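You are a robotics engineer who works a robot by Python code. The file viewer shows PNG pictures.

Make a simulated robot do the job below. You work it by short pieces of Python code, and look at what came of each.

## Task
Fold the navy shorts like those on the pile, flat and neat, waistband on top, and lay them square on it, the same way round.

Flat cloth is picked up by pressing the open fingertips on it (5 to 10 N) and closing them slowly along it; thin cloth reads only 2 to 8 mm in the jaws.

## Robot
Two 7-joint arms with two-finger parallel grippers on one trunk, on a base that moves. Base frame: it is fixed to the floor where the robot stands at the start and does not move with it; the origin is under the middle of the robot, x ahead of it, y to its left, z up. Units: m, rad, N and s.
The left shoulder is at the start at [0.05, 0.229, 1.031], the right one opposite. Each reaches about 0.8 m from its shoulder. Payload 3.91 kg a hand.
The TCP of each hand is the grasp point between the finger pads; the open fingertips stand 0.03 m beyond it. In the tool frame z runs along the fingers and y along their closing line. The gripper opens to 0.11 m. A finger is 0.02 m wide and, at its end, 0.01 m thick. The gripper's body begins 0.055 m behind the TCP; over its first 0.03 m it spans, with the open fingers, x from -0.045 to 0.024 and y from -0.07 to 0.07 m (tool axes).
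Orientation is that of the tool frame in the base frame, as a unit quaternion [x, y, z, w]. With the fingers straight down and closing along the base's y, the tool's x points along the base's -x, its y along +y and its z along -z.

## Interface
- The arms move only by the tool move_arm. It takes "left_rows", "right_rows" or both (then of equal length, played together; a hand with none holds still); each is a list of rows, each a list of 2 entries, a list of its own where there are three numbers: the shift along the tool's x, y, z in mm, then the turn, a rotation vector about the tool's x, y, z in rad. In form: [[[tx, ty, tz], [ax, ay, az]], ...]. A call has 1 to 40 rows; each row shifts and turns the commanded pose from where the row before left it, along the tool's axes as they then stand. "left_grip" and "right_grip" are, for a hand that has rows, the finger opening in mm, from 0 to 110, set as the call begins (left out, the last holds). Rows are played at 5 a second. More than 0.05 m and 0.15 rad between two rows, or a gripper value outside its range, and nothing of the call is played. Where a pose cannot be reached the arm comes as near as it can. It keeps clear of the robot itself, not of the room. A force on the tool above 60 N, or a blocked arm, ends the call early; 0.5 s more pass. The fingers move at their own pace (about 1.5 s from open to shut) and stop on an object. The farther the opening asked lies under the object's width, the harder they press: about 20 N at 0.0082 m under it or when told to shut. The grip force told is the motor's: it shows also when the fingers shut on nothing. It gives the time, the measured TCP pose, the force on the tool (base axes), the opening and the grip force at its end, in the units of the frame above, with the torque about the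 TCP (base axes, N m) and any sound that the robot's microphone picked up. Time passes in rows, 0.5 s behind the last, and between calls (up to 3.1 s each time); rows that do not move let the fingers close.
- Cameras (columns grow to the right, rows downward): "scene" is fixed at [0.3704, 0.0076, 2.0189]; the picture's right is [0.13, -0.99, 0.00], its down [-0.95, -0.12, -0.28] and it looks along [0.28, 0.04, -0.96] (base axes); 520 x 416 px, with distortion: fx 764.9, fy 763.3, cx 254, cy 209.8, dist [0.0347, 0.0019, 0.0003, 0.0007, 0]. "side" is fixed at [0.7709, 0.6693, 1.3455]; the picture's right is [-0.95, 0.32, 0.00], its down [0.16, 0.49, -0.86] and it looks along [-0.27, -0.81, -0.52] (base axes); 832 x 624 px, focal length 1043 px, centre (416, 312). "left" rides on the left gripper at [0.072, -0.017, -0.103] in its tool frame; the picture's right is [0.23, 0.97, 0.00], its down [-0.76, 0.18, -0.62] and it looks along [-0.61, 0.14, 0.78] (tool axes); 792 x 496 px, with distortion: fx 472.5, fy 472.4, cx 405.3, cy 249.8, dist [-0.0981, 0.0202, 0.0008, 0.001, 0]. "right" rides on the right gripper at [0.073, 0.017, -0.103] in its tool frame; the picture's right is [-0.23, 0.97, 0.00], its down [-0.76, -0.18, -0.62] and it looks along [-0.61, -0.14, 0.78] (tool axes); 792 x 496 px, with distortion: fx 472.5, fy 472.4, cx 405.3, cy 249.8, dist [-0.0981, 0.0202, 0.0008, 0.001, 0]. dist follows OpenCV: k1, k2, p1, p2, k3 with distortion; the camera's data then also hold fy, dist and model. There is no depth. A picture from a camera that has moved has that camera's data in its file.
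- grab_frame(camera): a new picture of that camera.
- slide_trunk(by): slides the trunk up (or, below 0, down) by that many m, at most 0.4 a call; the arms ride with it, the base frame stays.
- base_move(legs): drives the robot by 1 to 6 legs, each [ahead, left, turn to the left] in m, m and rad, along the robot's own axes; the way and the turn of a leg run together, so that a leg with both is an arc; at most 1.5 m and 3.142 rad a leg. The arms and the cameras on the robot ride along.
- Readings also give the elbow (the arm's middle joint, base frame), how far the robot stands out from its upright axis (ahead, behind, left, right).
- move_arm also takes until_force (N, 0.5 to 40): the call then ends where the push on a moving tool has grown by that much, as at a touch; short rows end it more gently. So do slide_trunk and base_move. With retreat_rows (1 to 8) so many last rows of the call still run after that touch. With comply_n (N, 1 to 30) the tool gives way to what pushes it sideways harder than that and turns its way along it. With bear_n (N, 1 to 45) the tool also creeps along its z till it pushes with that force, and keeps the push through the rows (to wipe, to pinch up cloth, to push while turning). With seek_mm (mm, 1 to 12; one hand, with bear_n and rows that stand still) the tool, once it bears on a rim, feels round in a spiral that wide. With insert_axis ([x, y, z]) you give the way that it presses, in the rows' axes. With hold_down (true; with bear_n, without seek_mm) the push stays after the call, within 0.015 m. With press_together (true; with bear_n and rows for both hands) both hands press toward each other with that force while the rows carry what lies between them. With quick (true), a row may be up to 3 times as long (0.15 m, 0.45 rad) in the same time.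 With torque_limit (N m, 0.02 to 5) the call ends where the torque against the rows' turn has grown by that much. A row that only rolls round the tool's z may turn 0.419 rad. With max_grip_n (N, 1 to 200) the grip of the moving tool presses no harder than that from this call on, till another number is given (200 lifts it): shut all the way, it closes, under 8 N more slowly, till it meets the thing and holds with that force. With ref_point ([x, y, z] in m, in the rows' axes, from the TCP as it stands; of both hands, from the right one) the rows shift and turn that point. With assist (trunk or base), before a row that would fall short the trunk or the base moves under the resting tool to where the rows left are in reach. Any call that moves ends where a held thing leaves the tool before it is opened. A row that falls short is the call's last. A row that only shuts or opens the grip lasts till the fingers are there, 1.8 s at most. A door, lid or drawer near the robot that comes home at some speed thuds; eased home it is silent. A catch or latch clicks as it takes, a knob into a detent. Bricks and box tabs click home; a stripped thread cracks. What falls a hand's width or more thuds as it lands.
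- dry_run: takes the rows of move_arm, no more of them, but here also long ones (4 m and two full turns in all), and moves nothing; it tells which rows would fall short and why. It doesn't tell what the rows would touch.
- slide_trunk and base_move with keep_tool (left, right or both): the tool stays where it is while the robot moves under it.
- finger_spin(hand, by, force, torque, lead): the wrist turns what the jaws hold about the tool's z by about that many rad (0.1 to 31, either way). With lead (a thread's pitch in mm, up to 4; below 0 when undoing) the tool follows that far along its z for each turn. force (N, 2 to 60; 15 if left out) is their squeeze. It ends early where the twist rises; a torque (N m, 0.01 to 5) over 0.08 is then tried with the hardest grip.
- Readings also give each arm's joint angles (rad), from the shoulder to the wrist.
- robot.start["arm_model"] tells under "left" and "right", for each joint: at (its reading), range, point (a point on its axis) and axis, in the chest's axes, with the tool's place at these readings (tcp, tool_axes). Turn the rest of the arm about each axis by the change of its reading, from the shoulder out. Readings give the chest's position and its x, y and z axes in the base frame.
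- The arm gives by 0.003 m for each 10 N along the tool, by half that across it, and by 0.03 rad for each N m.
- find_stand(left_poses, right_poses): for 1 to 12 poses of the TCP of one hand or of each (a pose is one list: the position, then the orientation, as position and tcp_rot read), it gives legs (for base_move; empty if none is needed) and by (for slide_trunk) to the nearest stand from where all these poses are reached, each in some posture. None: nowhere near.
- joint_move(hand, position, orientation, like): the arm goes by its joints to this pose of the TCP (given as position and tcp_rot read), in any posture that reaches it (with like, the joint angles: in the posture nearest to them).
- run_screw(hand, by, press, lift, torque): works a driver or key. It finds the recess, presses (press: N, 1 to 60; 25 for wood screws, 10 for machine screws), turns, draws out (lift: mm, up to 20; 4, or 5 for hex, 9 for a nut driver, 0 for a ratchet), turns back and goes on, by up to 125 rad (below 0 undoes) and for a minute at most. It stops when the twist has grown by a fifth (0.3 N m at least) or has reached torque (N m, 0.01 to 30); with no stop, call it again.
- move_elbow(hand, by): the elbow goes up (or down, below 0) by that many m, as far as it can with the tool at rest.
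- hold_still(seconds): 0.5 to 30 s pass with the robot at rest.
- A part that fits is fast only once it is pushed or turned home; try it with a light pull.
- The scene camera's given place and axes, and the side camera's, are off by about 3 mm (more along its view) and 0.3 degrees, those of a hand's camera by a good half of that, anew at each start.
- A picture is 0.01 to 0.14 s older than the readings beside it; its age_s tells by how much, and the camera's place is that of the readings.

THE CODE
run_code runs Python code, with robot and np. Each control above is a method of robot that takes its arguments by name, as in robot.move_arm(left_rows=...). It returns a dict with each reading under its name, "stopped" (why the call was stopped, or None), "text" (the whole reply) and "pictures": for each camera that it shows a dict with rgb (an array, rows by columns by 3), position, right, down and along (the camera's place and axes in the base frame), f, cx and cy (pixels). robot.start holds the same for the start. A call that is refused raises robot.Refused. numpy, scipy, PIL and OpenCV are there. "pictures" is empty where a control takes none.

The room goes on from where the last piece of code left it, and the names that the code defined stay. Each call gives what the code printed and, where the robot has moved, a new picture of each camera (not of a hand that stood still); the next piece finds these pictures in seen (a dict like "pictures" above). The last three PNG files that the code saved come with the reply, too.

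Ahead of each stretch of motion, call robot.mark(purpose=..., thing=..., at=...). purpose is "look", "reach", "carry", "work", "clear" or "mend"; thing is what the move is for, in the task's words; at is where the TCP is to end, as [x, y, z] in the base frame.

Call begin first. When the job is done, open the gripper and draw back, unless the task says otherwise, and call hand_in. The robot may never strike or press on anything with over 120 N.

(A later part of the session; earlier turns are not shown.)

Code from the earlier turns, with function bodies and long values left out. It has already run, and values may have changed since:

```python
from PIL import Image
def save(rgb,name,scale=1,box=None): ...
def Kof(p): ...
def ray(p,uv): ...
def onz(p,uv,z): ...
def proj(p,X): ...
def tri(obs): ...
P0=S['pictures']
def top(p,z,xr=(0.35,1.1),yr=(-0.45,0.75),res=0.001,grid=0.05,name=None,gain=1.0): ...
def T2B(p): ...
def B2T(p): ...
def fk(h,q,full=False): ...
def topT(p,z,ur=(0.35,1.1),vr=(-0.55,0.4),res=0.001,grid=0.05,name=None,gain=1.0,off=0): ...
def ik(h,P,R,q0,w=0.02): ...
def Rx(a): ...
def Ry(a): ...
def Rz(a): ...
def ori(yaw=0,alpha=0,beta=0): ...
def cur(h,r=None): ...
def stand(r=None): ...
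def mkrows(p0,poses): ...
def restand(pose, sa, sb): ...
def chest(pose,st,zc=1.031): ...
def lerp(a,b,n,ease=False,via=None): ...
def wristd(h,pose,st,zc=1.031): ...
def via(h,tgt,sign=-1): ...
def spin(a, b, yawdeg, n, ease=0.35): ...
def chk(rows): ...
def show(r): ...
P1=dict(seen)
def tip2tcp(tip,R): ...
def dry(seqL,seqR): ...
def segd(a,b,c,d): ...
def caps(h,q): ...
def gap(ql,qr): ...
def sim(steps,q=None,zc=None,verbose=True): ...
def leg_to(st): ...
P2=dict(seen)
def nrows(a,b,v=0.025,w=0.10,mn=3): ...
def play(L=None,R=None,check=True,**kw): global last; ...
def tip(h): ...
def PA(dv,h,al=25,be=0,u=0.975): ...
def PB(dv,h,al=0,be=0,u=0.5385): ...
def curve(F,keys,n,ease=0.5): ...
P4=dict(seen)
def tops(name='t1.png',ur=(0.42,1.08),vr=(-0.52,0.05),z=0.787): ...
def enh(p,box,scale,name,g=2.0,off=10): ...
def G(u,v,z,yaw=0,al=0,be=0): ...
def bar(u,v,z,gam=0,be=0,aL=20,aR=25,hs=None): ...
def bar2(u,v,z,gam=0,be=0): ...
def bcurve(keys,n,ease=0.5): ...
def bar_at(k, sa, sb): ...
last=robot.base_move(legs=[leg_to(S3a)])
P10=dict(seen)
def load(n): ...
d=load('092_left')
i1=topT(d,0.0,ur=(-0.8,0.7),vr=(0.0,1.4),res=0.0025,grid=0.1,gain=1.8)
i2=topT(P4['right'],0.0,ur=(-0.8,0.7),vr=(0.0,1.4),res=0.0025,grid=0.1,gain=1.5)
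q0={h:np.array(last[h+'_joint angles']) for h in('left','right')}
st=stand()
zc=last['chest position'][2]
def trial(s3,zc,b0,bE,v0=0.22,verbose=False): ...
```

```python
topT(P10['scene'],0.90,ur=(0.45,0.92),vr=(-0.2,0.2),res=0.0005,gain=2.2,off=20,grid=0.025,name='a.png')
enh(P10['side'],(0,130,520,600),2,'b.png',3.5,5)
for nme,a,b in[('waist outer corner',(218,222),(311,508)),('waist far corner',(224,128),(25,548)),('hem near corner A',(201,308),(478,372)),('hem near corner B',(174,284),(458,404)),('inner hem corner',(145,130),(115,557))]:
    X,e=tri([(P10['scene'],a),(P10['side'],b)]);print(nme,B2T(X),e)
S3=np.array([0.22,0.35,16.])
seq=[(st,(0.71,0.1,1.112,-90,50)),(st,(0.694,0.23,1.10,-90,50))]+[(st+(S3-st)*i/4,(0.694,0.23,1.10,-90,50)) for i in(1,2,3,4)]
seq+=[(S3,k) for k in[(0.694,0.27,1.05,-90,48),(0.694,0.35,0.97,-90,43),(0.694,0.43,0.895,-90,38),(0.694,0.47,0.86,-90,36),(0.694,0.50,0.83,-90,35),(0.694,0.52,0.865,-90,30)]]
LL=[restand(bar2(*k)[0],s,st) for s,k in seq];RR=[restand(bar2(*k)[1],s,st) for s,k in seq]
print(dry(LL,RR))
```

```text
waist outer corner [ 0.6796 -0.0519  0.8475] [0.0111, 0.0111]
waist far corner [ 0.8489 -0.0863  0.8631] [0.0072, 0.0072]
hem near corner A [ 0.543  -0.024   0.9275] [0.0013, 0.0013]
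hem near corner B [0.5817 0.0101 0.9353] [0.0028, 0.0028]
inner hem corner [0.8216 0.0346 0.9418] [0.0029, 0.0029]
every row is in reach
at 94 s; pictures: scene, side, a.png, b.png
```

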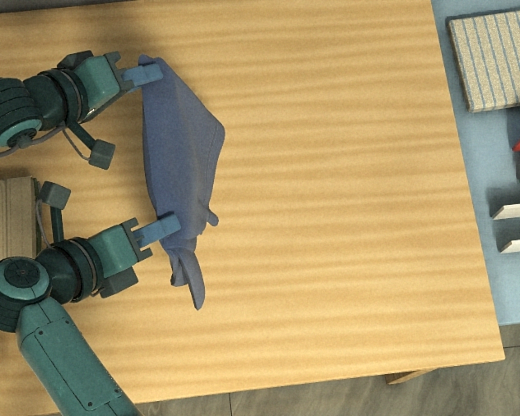

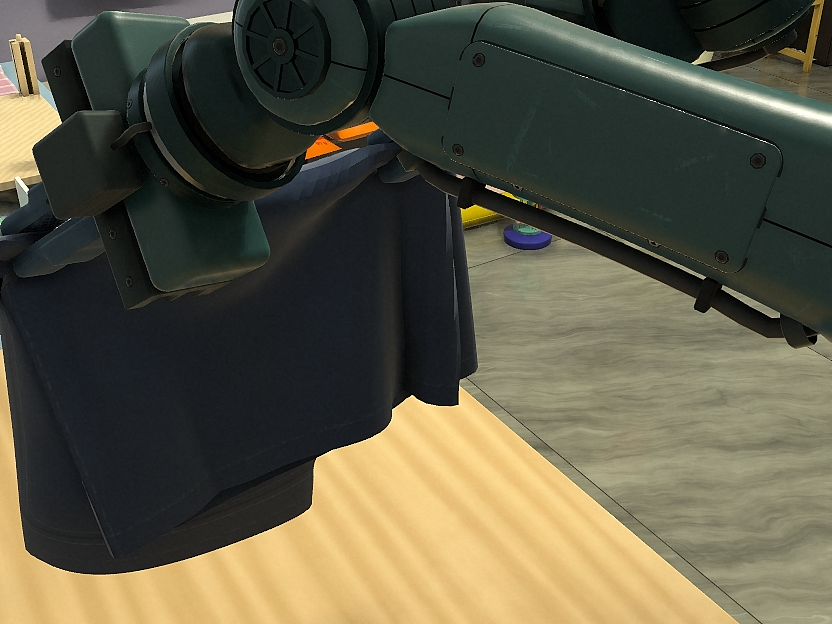

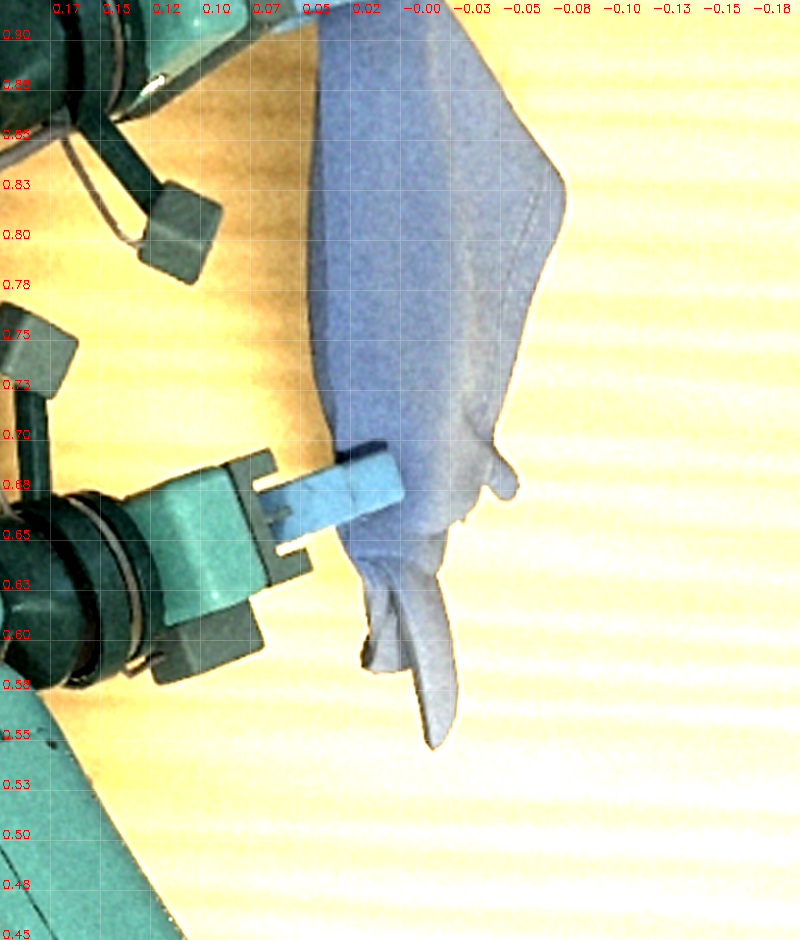

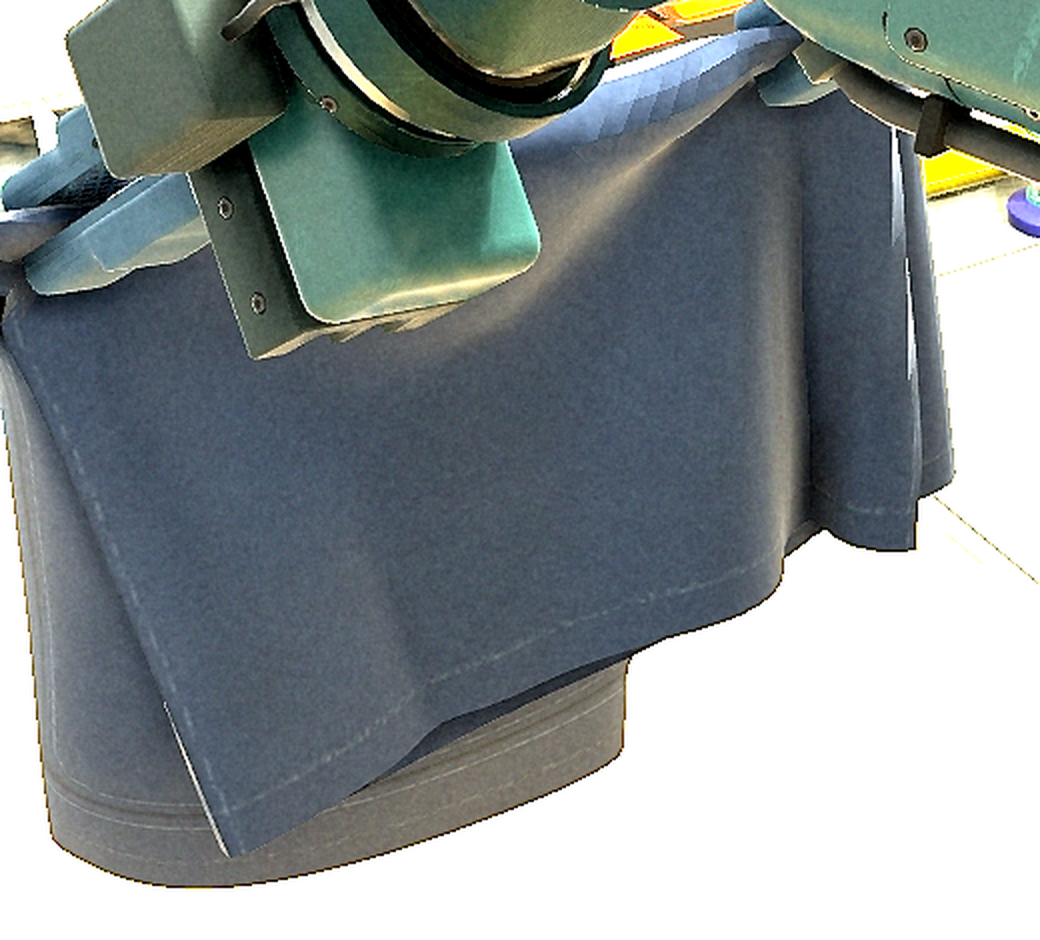

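```python
C=(tip('left')+tip('right'))/2
L,R=bcurve([(C[0],C[1],C[2],-89.9,50),(0.71,0.11,1.11,-90,50),(0.694,0.23,1.10,-90,50)],16,0.7)
robot.mark(purpose='carry',thing='navy shorts, to the pile',at=T2B([0.796,0.52,0.845]).tolist())
r=play(L,R)
if r is not None and r['stopped'] is None:
    print(leg_to(S3))
    last=robot.base_move(legs=[leg_to(S3)],keep_tool='both');show(last);print(tip('left'),tip('right'));print(last['text'][-200:])
```

```text
stopped None t 98.4 stand [  0.1632   0.3915 -32.9087] chest z 1.1218 out [0.62, 0.3, 0.55, 0.3]
left [0.782  0.2495 1.1159] z [ 0.4256 -0.6996 -0.5739] x [-0.9049 -0.3231 -0.2772] F [-0.2, -0.3, -0.3] w 0.0069 g 14.6 q [1.983, 0.986, -1.785, 1.751, -1.691, 0.757, -1.466] elb [0.6102 0.6673 1.193 ]
right [0.5802 0.2514 1.1181] z [ 0.421  -0.697  -0.5805] x [0.9071 0.3228 0.2702] F [-0.1, 0.2, -1.9] w 0.0077 g 18.1 q [2.222, -0.314, -1.756, 1.45, -1.71, 1.791, 0.846] elb [0.3363 0.1397 1.2941]
stops so far: 2
[0.06418092443120942, -0.033711469317334306, 0.8536174585903217]
stopped None t 106.2 stand [ 0.2171  0.3504 16.0219] chest z 1.1209 out [0.55, 0.3, 0.3, 0.38]
left [0.7814 0.2523 1.1155] z [ 0.4307 -0.6946 -0.5762] x [-0.9025 -0.3303 -0.2764] F [0.2, -0.3, 0.5] w 0.0069 g 14.3 q [1.777, -0.119, -1.513, 1.075, -1.299, 0.742, -2.044] elb [0.5059 0.6113 1.184 ]
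right [0.5801 0.2544 1.1183] z [ 0.4256 -0.6975 -0.5765] x [0.9049 0.3314 0.267 ] F [0.0, 0.0, -1.4] w 0.0077 g 18.4 q [2.464, 0.337, -1.988, 2.187, -1.168, 2.021, 1.559] elb [0.5387 0.1144 1.3481]
[0.7944 0.2315 1.0982] [0.5929 0.2335 1.101 ]
6, 0.3916, 0.517]
stands out: [0.55, 0.3, 0.3, 0.38]
chest position: [0.1303, 0.3905, 1.1209]
chest axes: [[0.8687, 0.4954, -0.0002], [-0.4954, 0.8687, 0.0003], [0.0003, -0.0001, 1.0]]
stops so far: 2
at 106 s; pictures: scene, right, left, side
```

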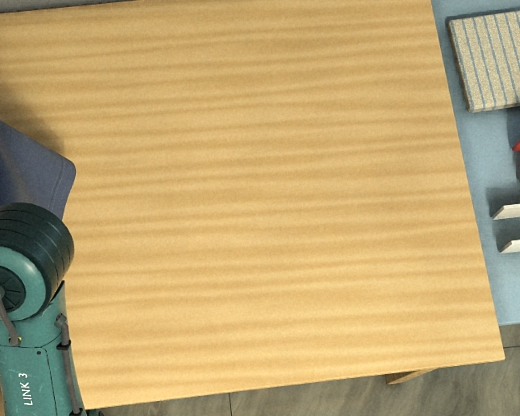

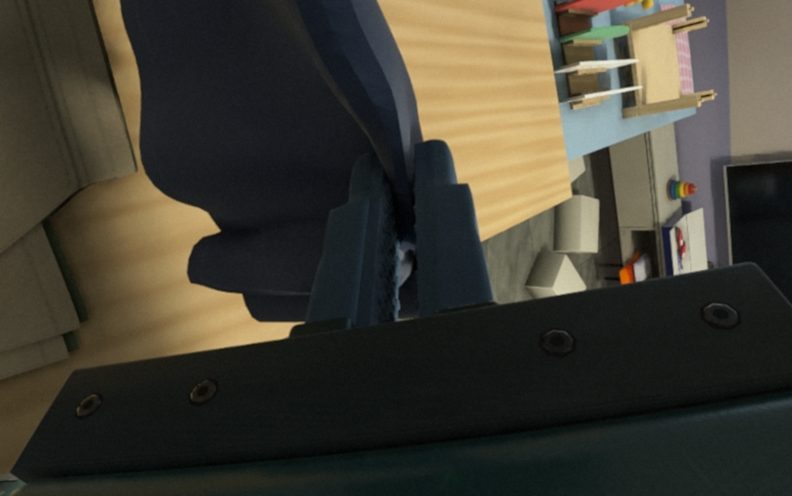

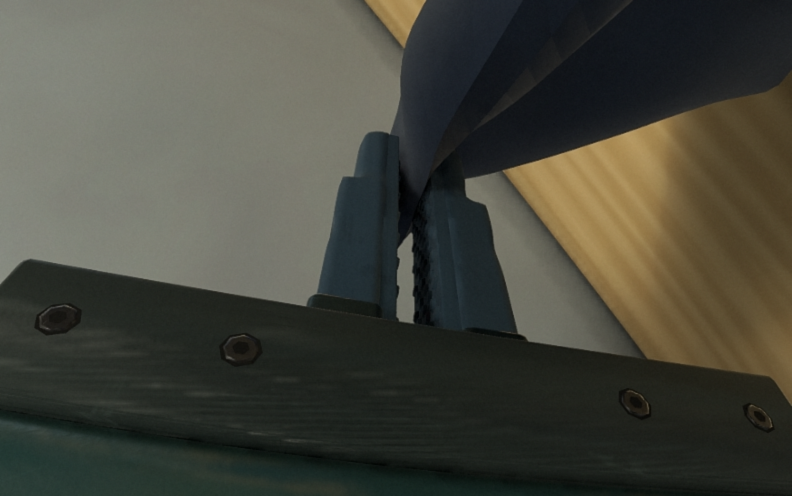

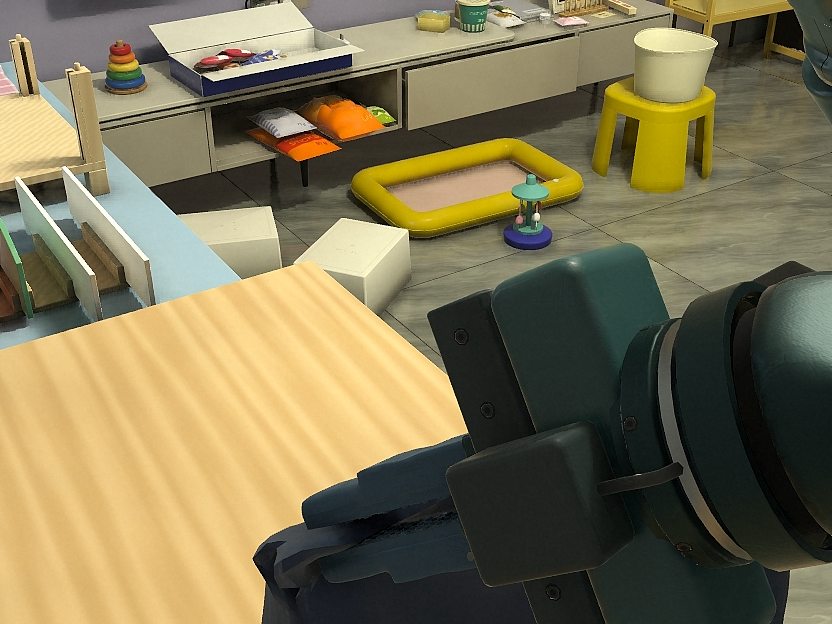

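```python
P11=dict(seen)
X,e=tri([(P11['right'],(135,171)),(P2['right'],(118,26)),(P1['left'],(411,120)),(P0['left'],(480+173/3,30+495/3))]);print('beige waist',B2T(X),e,B2T(onz(P11['right'],(135,171),0.815)))
X,e=tri([(P11['right'],(80,326)),(P2['right'],(84,231)),(P1['left'],(191,189)),(P0['left'],(480+474/3,30+187/3))]);print('beige hem',B2T(X),e,B2T(onz(P11['right'],(80,326),0.812)))
C=(tip('left')+tip('right'))/2
keys=[(C[0],C[1],C[2],-90,50),(0.694,0.252,1.05,-90,47),(0.694,0.272,1.0,-90,45),(0.694,0.325,0.965,-90,43)]
L,R=bcurve(keys,16,0.5)
keys2=[keys[-1],(0.694,0.385,0.922,-90,40),(0.694,0.445,0.876,-90,37),(0.694,0.497,0.835,-90,35)]
L2,R2=bcurve(keys2,16,0.5)
t=dry(L+L2,R+R2);print(t)
if 'every row' in t:
    robot.mark(purpose='carry',thing='navy shorts, lay them on the pile',at=T2B(L2[-1][0]).tolist())
    play(L,R);print(tip('left'),tip('right'))
```

```text
beige waist [0.6251 0.2413 0.8202] [0.0035, 0.0031, 0.0064, 0.0019] [0.6243 0.2366 0.815 ]
beige hem [0.5266 0.3101 0.817 ] [0.0044, 0.0022, 0.0059, 0.0012] [0.5245 0.3054 0.812 ]
every row is in reach
stopped None t 111.2 stand [ 0.2172  0.3504 16.0219] chest z 1.1206 out [0.57, 0.3, 0.31, 0.3]
left [0.782  0.3431 0.9843] z [ 0.4285 -0.6241 -0.6533] x [-0.9035 -0.2937 -0.3121] F [-0.2, -0.6, 1.0] w 0.0069 g 14.5 q [1.604, 0.11, -1.658, 1.286, -1.419, 0.644, -2.124] elb [0.4974 0.6823 1.129 ]
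right [0.5791 0.3443 0.9854] z [ 0.4271 -0.6189 -0.6592] x [0.9042 0.2949 0.3089] F [-0.2, 0.1, -0.6] w 0.0077 g 18.4 q [2.236, -0.038, -2.14, 2.011, -1.241, 1.677, 1.81] elb [0.5621 0.2396 1.303 ]
stops so far: 2
[0.7949 0.3244 0.9647] [0.5919 0.3257 0.9656]
at 111 s; pictures: scene, right, left, side
```

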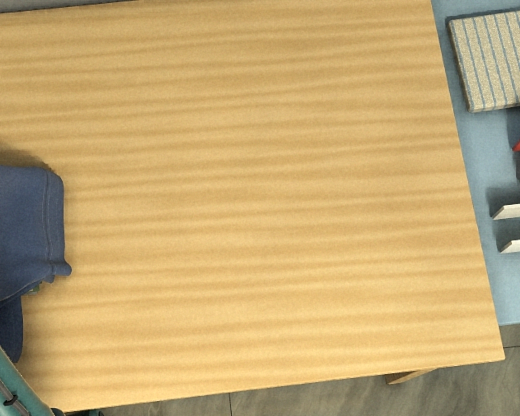

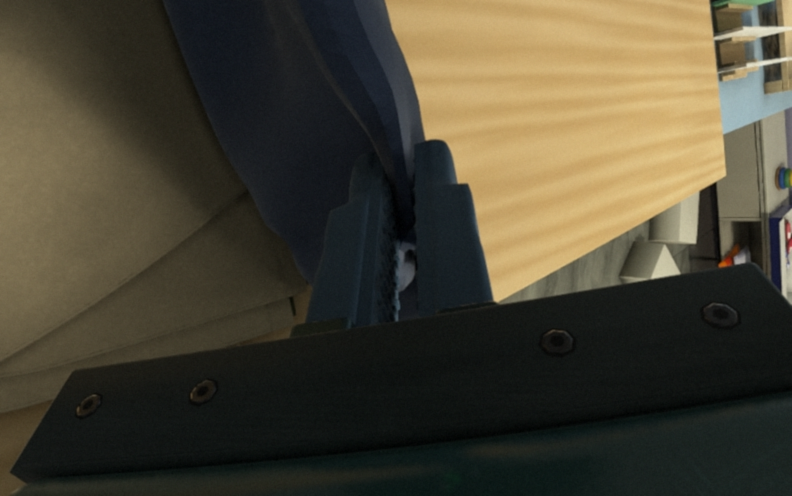

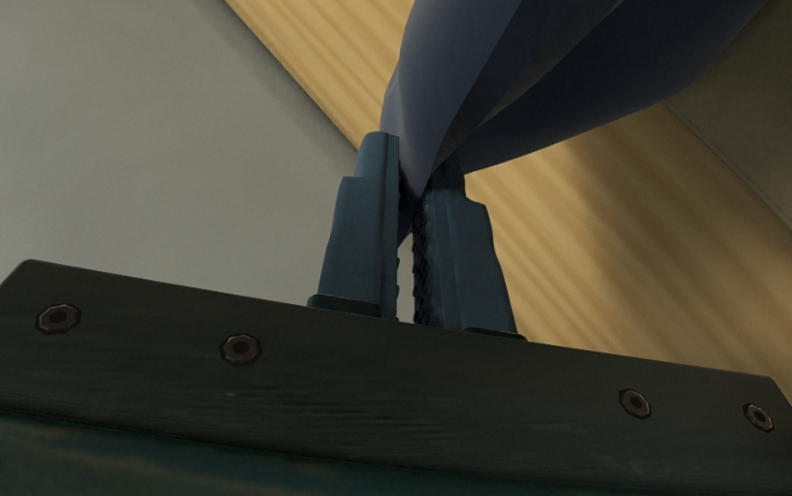

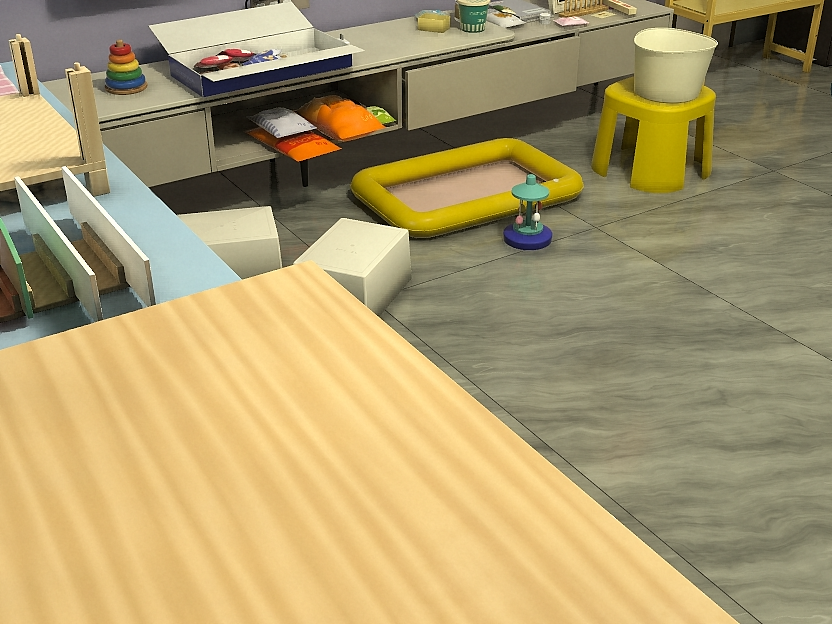

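```python
P12=dict(seen)
enh(P12['right'],(100,0,450,360),2.6,'a.png',4,8)
enh(P12['left'],(400,0,792,260),2.6,'b.png',4,8)
a=topT(P12['scene'],0.815,ur=(0.46,0.88),vr=(0.12,0.34),res=0.0005,gain=2.2,off=20,grid=0.02)
b=topT(P0['scene'],0.815,ur=(0.46,0.88),vr=(0.12,0.34),res=0.0005,gain=1.3,off=0,grid=0.02)
Image.fromarray(np.hstack([a,b])).save('c.png')
```

```text
at 111 s; pictures: a.png, b.png, c.png
```

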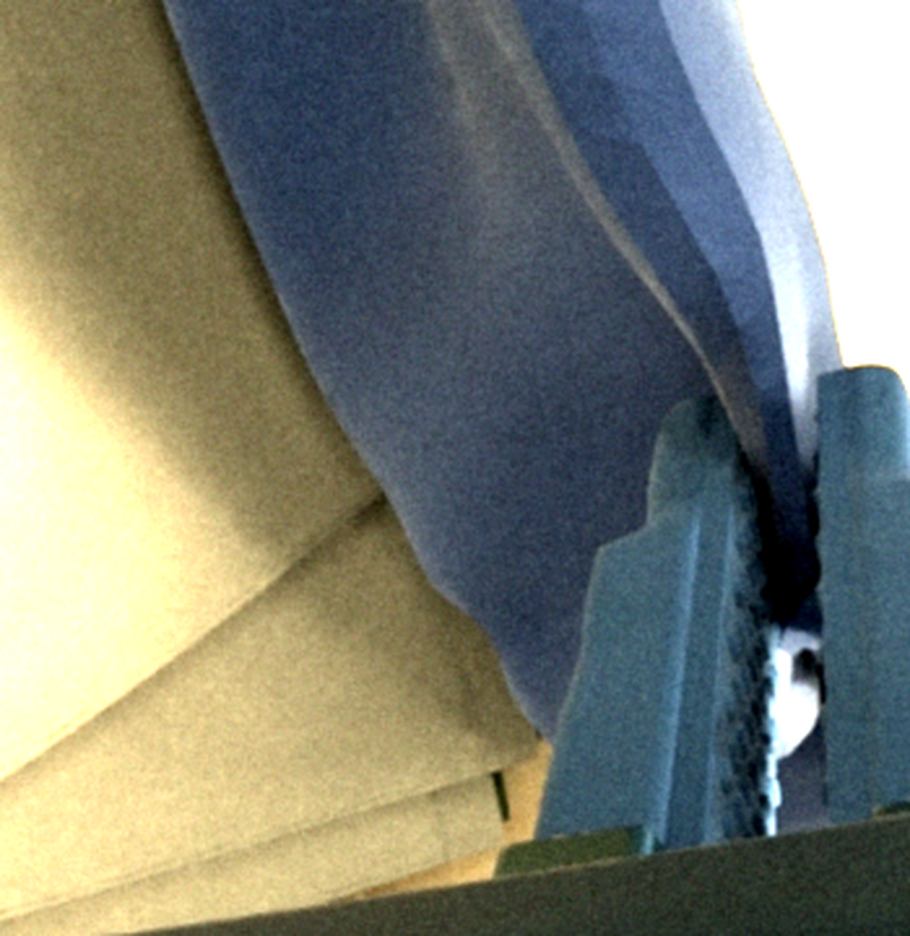

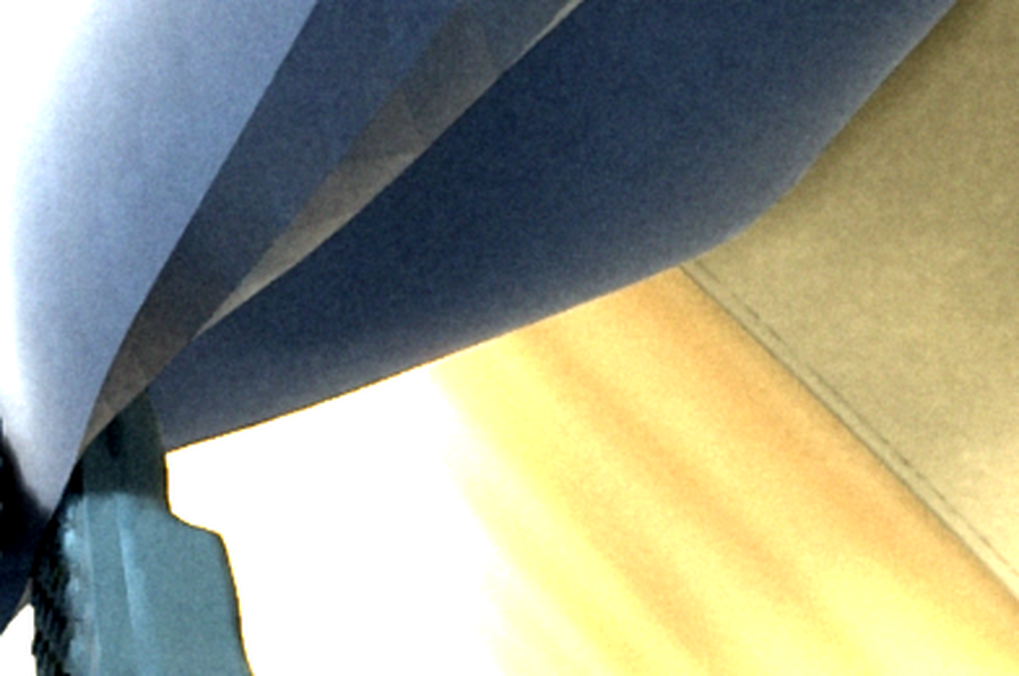

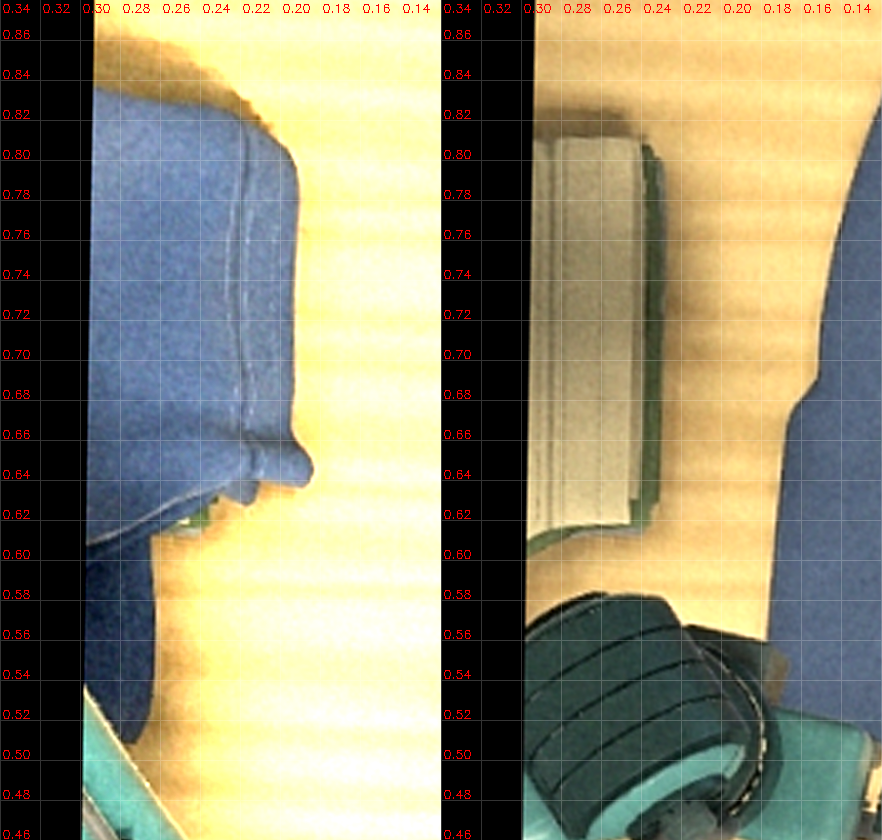

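```python
C=(tip('left')+tip('right'))/2
keys2=[(C[0],C[1],C[2],-90,43),(0.694,0.385,0.923,-90,40),(0.693,0.44,0.882,-90,37),(0.693,0.482,0.846,-90,35)]
L2,R2=bcurve(keys2,18,0.6)
play(L2,R2);print(tip('left'),tip('right'))
def cmp_(p):
    a=topT(p,0.825,ur=(0.46,0.88),vr=(0.14,0.32),res=0.0005,gain=2.2,off=20,grid=0.02)
    b=topT(P0['scene'],0.818,ur=(0.46,0.88),vr=(0.14,0.32),res=0.0005,gain=1.3,off=0,grid=0.02)
    Image.fromarray(np.hstack([a,b])).save('c.png')
cmp_(robot.grab_frame(camera='scene')['pictures']['scene'])
```

```text
stopped None t 115.5 stand [ 0.2172  0.3504 16.0219] chest z 1.1212 out [0.61, 0.3, 0.4, 0.3]
left [0.7822 0.4968 0.8679] z [ 0.425  -0.5313 -0.7329] x [-0.9051 -0.2395 -0.3513] F [0.4, -1.3, 2.1] w 0.0069 g 14.8 q [1.419, 0.384, -1.702, 1.29, -1.368, 0.641, -2.534] elb [0.4558 0.7571 1.074 ]
right [0.58   0.4985 0.8689] z [ 0.428  -0.5245 -0.736 ] x [0.9038 0.2459 0.3503] F [0.3, -1.2, 0.3] w 0.0077 g 19.1 q [1.745, -0.38, -2.115, 1.365, -1.492, 1.728, 1.799] elb [0.5618 0.3457 1.159 ]
stops so far: 2
[0.7949 0.4809 0.8459] [0.5928 0.4828 0.8468]
at 116 s; pictures: scene, right, left, side, c.png
```

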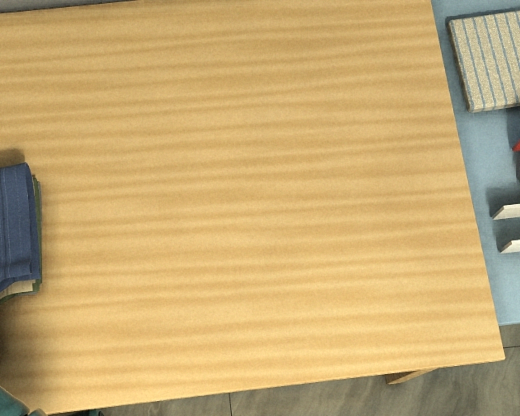

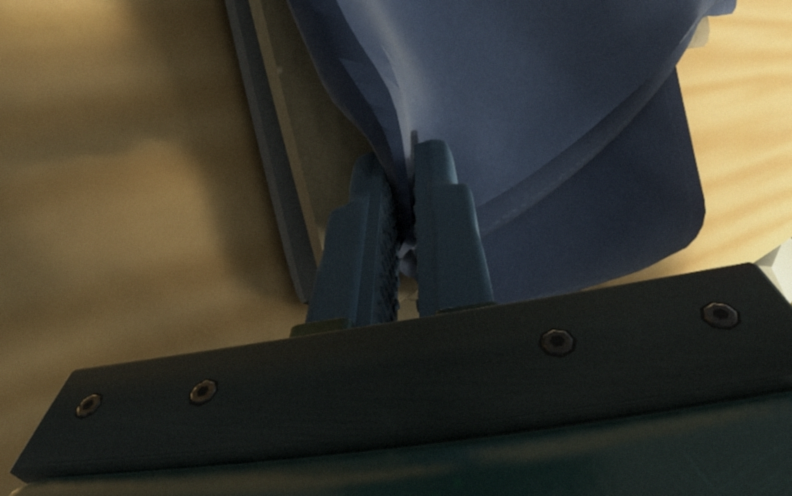

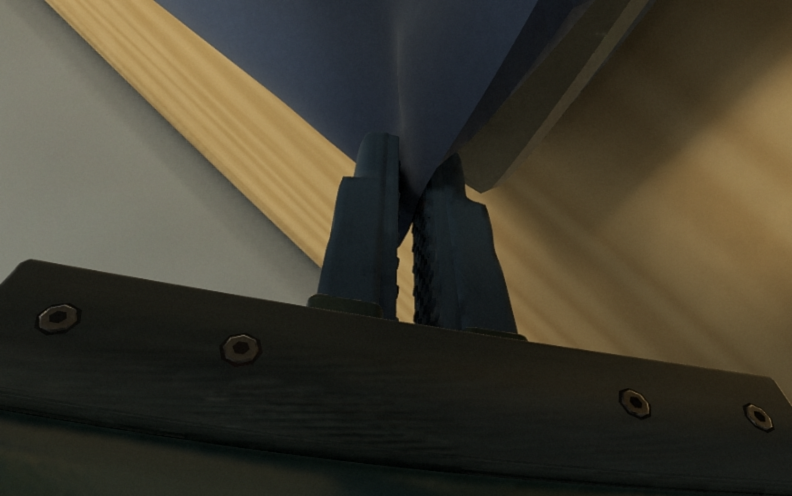

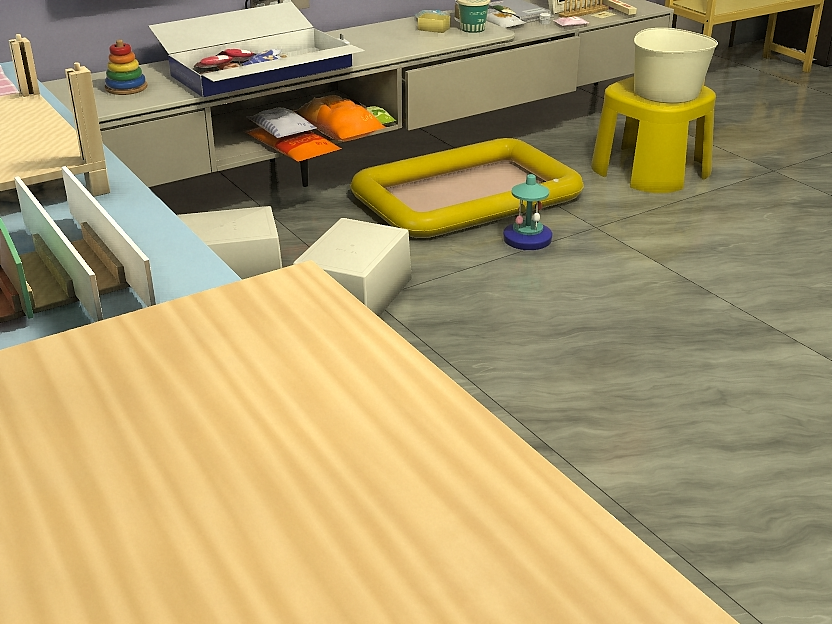

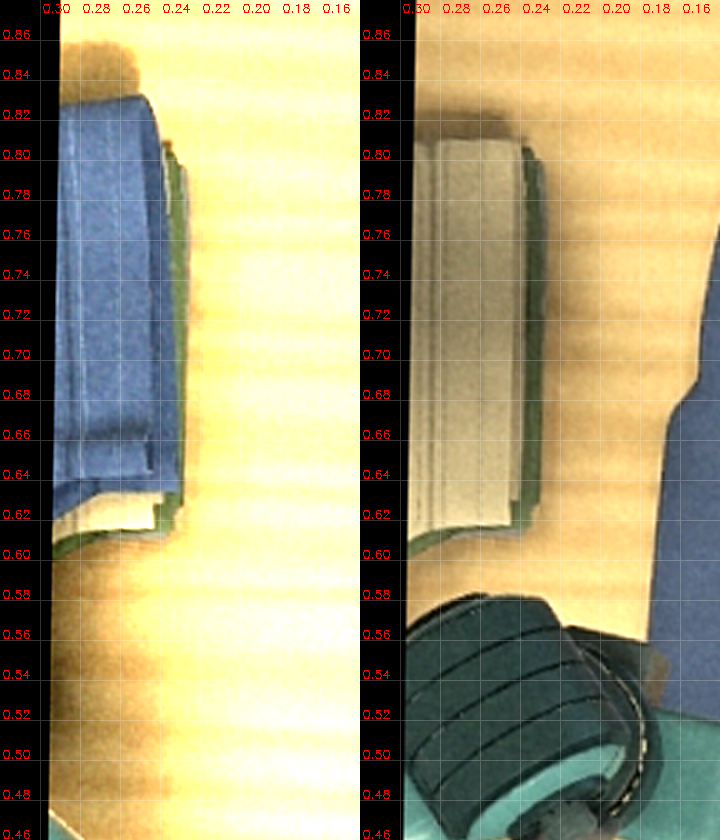

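```python
P13=dict(seen)
topT(P13['right'],0.815,ur=(0.46,0.72),vr=(0.2,0.6),res=0.0004,gain=2.6,off=5,grid=0.02,name='a.png')
topT(P13['left'],0.812,ur=(0.7,0.92),vr=(0.2,0.6),res=0.0004,gain=3,off=5,grid=0.02,name='b.png')
for z in(0.80,0.81,0.82):
    print(z,'beige fold L',B2T(onz(P13['left'],(484,192),z)),B2T(onz(P13['left'],(640,3),z)),'R',B2T(onz(P13['right'],(252,2),z)),B2T(onz(P13['right'],(312,262),z)))
```

```text
0.8 beige fold L [0.8337 0.4999 0.8   ] [0.7344 0.5077 0.8   ] R [0.6631 0.5042 0.8   ] [0.5633 0.5059 0.8   ]
0.81 beige fold L [0.821  0.5017 0.81  ] [0.7296 0.5089 0.81  ] R [0.6596 0.5071 0.81  ] [0.5653 0.5087 0.81  ]
0.82 beige fold L [0.8082 0.5035 0.82  ] [0.7247 0.5101 0.82  ] R [0.6561 0.51   0.82  ] [0.5674 0.5115 0.82  ]
at 116 s; pictures: a.png, b.png
```

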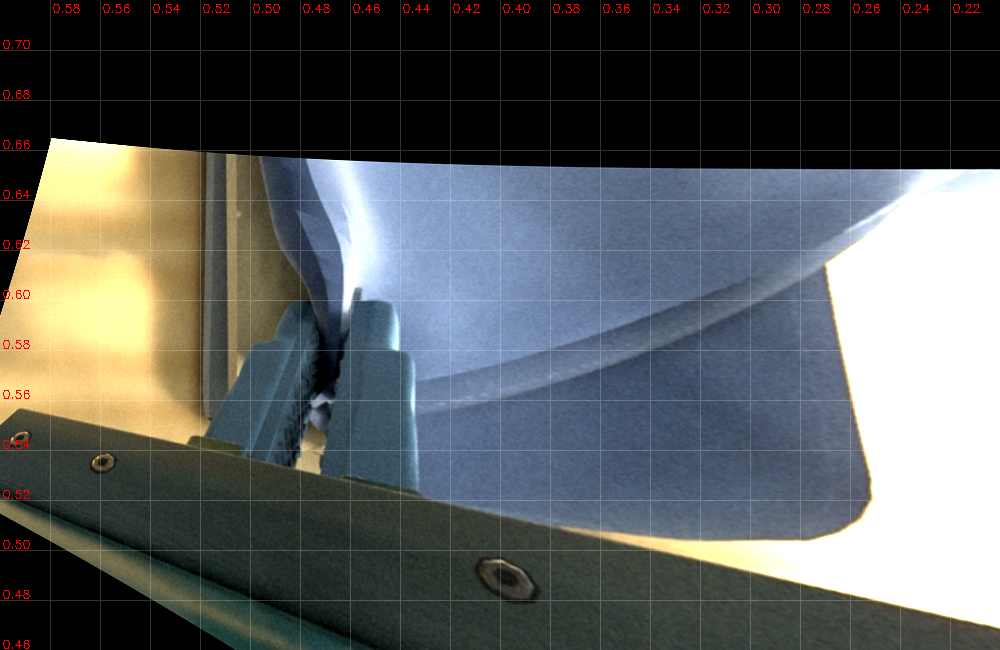

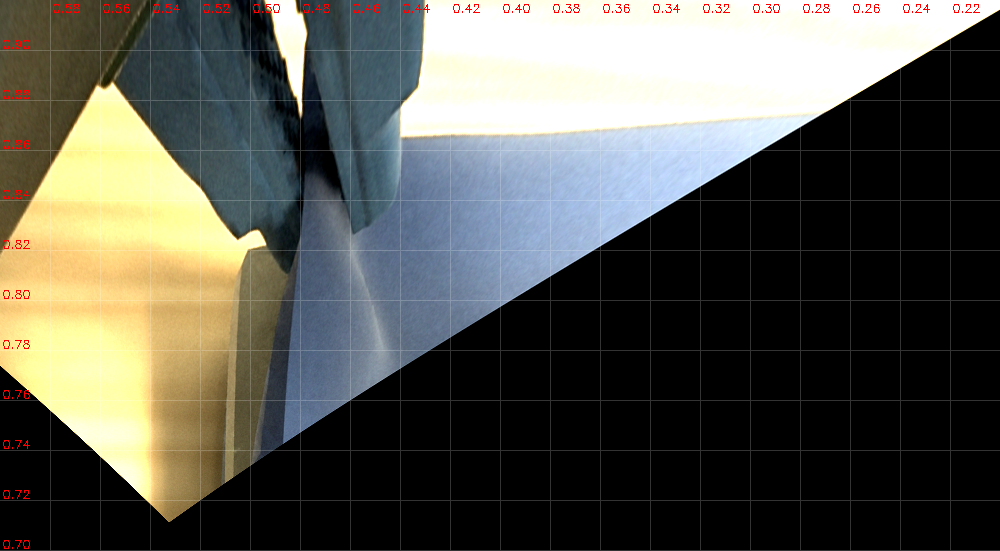

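```python
C=(tip('left')+tip('right'))/2
L,R=bcurve([(C[0],C[1],C[2],-90.4,35),(0.688,0.493,0.840,-91.5,35)],5,0.7)
play(L,R);print(tip('left'),tip('right'))
cmp_(robot.grab_frame(camera='scene')['pictures']['scene'])
```

```text
stopped None t 117.4 stand [ 0.2172  0.3504 16.0219] chest z 1.1205 out [0.61, 0.3, 0.4, 0.3]
left [0.7767 0.5059 0.8622] z [ 0.4145 -0.5279 -0.7413] x [-0.9098 -0.2219 -0.3507] F [1.6, -0.9, 3.8] w 0.0072 g 14.8 q [1.41, 0.408, -1.698, 1.302, -1.361, 0.653, -2.569] elb [0.451  0.7632 1.0709]
right [0.5748 0.5111 0.8641] z [ 0.4114 -0.5352 -0.7378] x [0.9112 0.221  0.3478] F [1.8, -2.4, 3.3] w 0.0078 g 19.6 q [1.689, -0.408, -2.087, 1.286, -1.52, 1.773, 1.796] elb [0.5576 0.3528 1.143 ]
stops so far: 2
[0.7892 0.4901 0.84  ] [0.5871 0.495  0.842 ]
at 118 s; pictures: scene, right, left, side, c.png
```

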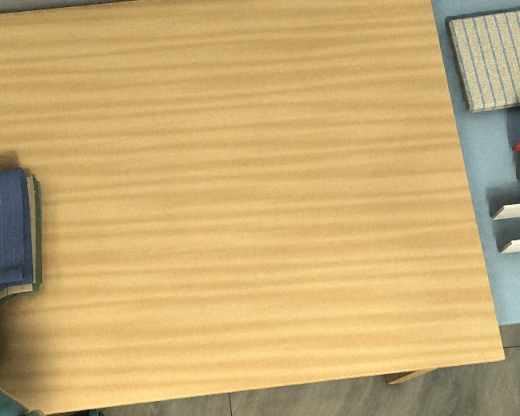

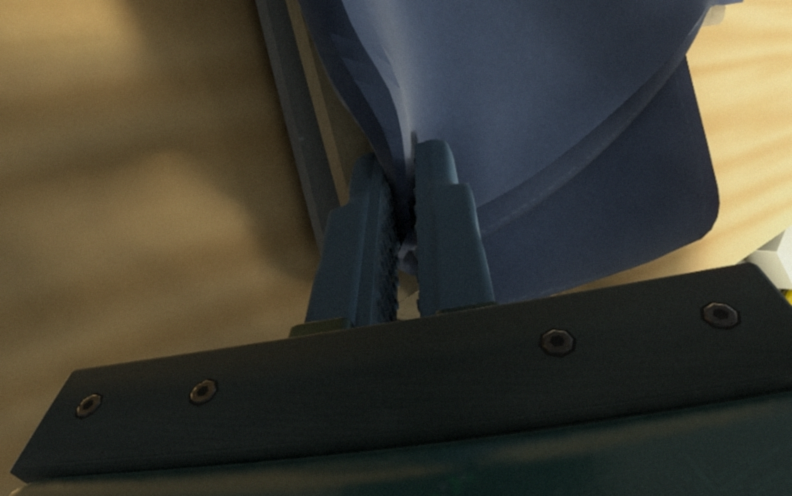

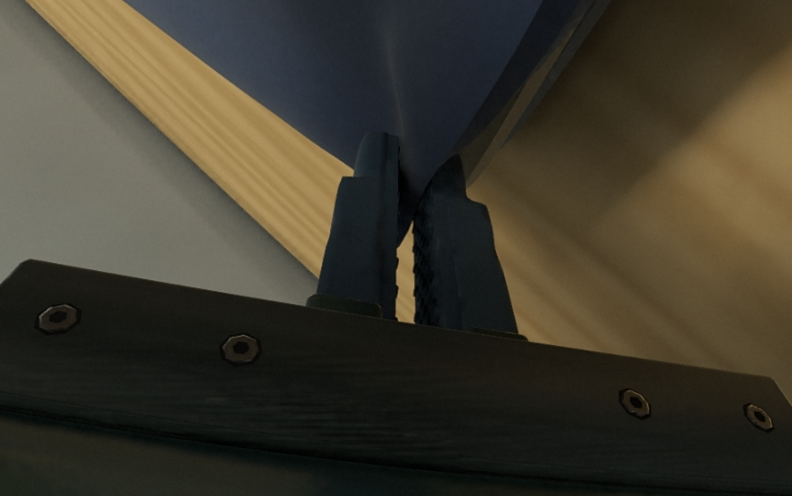

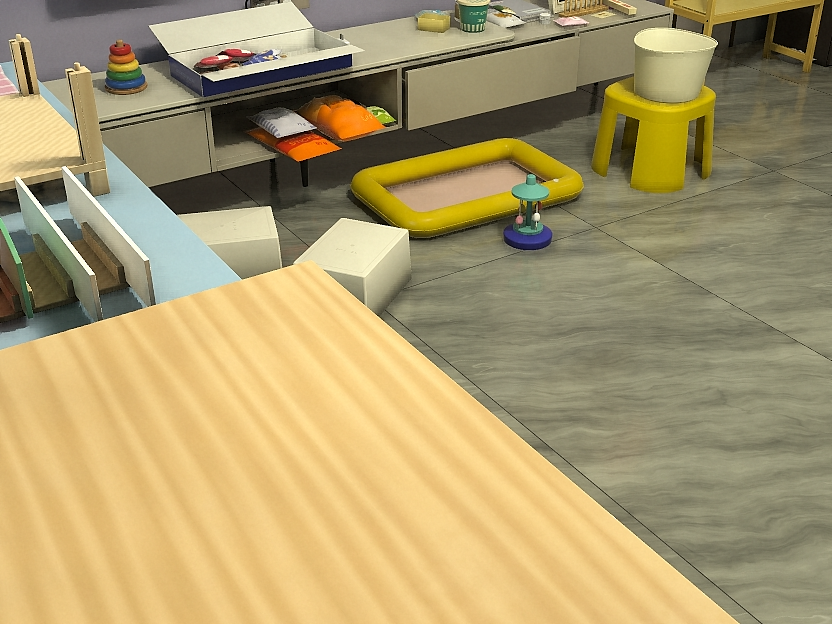

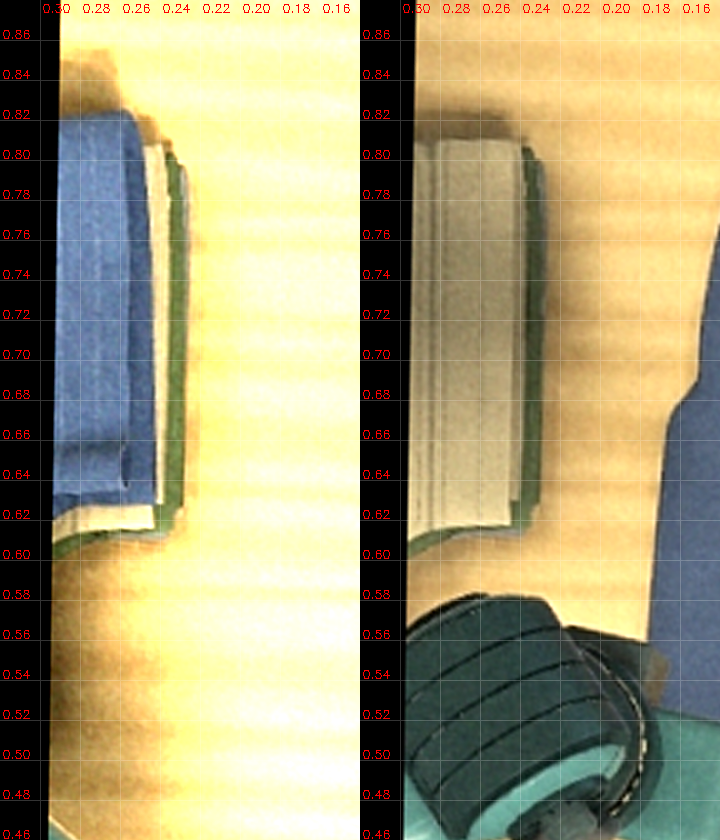

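```python
C=(tip('left')+tip('right'))/2
L0,R0=bcurve([(C[0],C[1],C[2],-91.4,35),(0.688,0.4925,0.847,-91.4,34)],2,0)
keys=[(0.688,0.4925,0.847,-91.4,34),(0.687,0.497,0.862,-91.4,30),(0.683,0.508,0.885,-91,23),(0.678,0.515,0.925,-90,16)]
L,R=bcurve(keys,10,0.1)
t=dry(L0+L,R0+R);print(t)
if 'every row' in t:
    robot.mark(purpose='clear',thing='navy shorts, let go on the pile',at=T2B(L[-1][0]).tolist())
    play(L0,R0,check=False)
    play(L,R,check=False,left_grip=66,right_grip=66);print(tip('left'),tip('right'))
    cmp_(robot.grab_frame(camera='scene')['pictures']['scene'])
```

```text
every row is in reach
stopped None t 118.3 stand [ 0.2172  0.3504 16.0219] chest z 1.1204 out [0.61, 0.3, 0.4, 0.3]
left [0.7766 0.5058 0.8675] z [ 0.4089 -0.5272 -0.7449] x [-0.9121 -0.2109 -0.3515] F [0.4, -1.1, 1.8] w 0.0069 g 14.6 q [1.422, 0.408, -1.696, 1.307, -1.36, 0.667, -2.569] elb [0.4513 0.7642 1.074 ]
right [0.5735 0.5121 0.8694] z [ 0.4156 -0.5186 -0.7472] x [0.9093 0.2183 0.3543] F [0.5, -1.2, 0.2] w 0.0077 g 18.7 q [1.705, -0.398, -2.072, 1.312, -1.522, 1.765, 1.812] elb [0.559  0.3503 1.1478]
stops so far: 2
stopped None t 120.7 stand [ 0.2172  0.3504 16.0219] chest z 1.1199 out [0.6, 0.3, 0.4, 0.3]
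left [0.766  0.5227 0.9503] z [ 0.4218 -0.257  -0.8695] x [-0.9067 -0.1153 -0.4057] F [-0.2, -0.3, 0.9] w 0.0654 g 0.1 q [1.735, 0.387, -1.827, 1.452, -1.522, 0.894, -2.279] elb [0.4553 0.7593 1.1628]
right [0.5644 0.5234 0.9521] z [ 0.4204 -0.256  -0.8705] x [0.9073 0.1188 0.4033] F [-0.2, 0.0, -0.8] w 0.0656 g 0.1 q [1.894, -0.211, -1.847, 1.59, -1.531, 1.663, 1.953] elb [0.5813 0.3017 1.21  ]
stops so far: 2
[0.7786 0.515  0.9242] [0.577  0.5157 0.926 ]
at 121 s; pictures: scene, right, left, side, c.png
```

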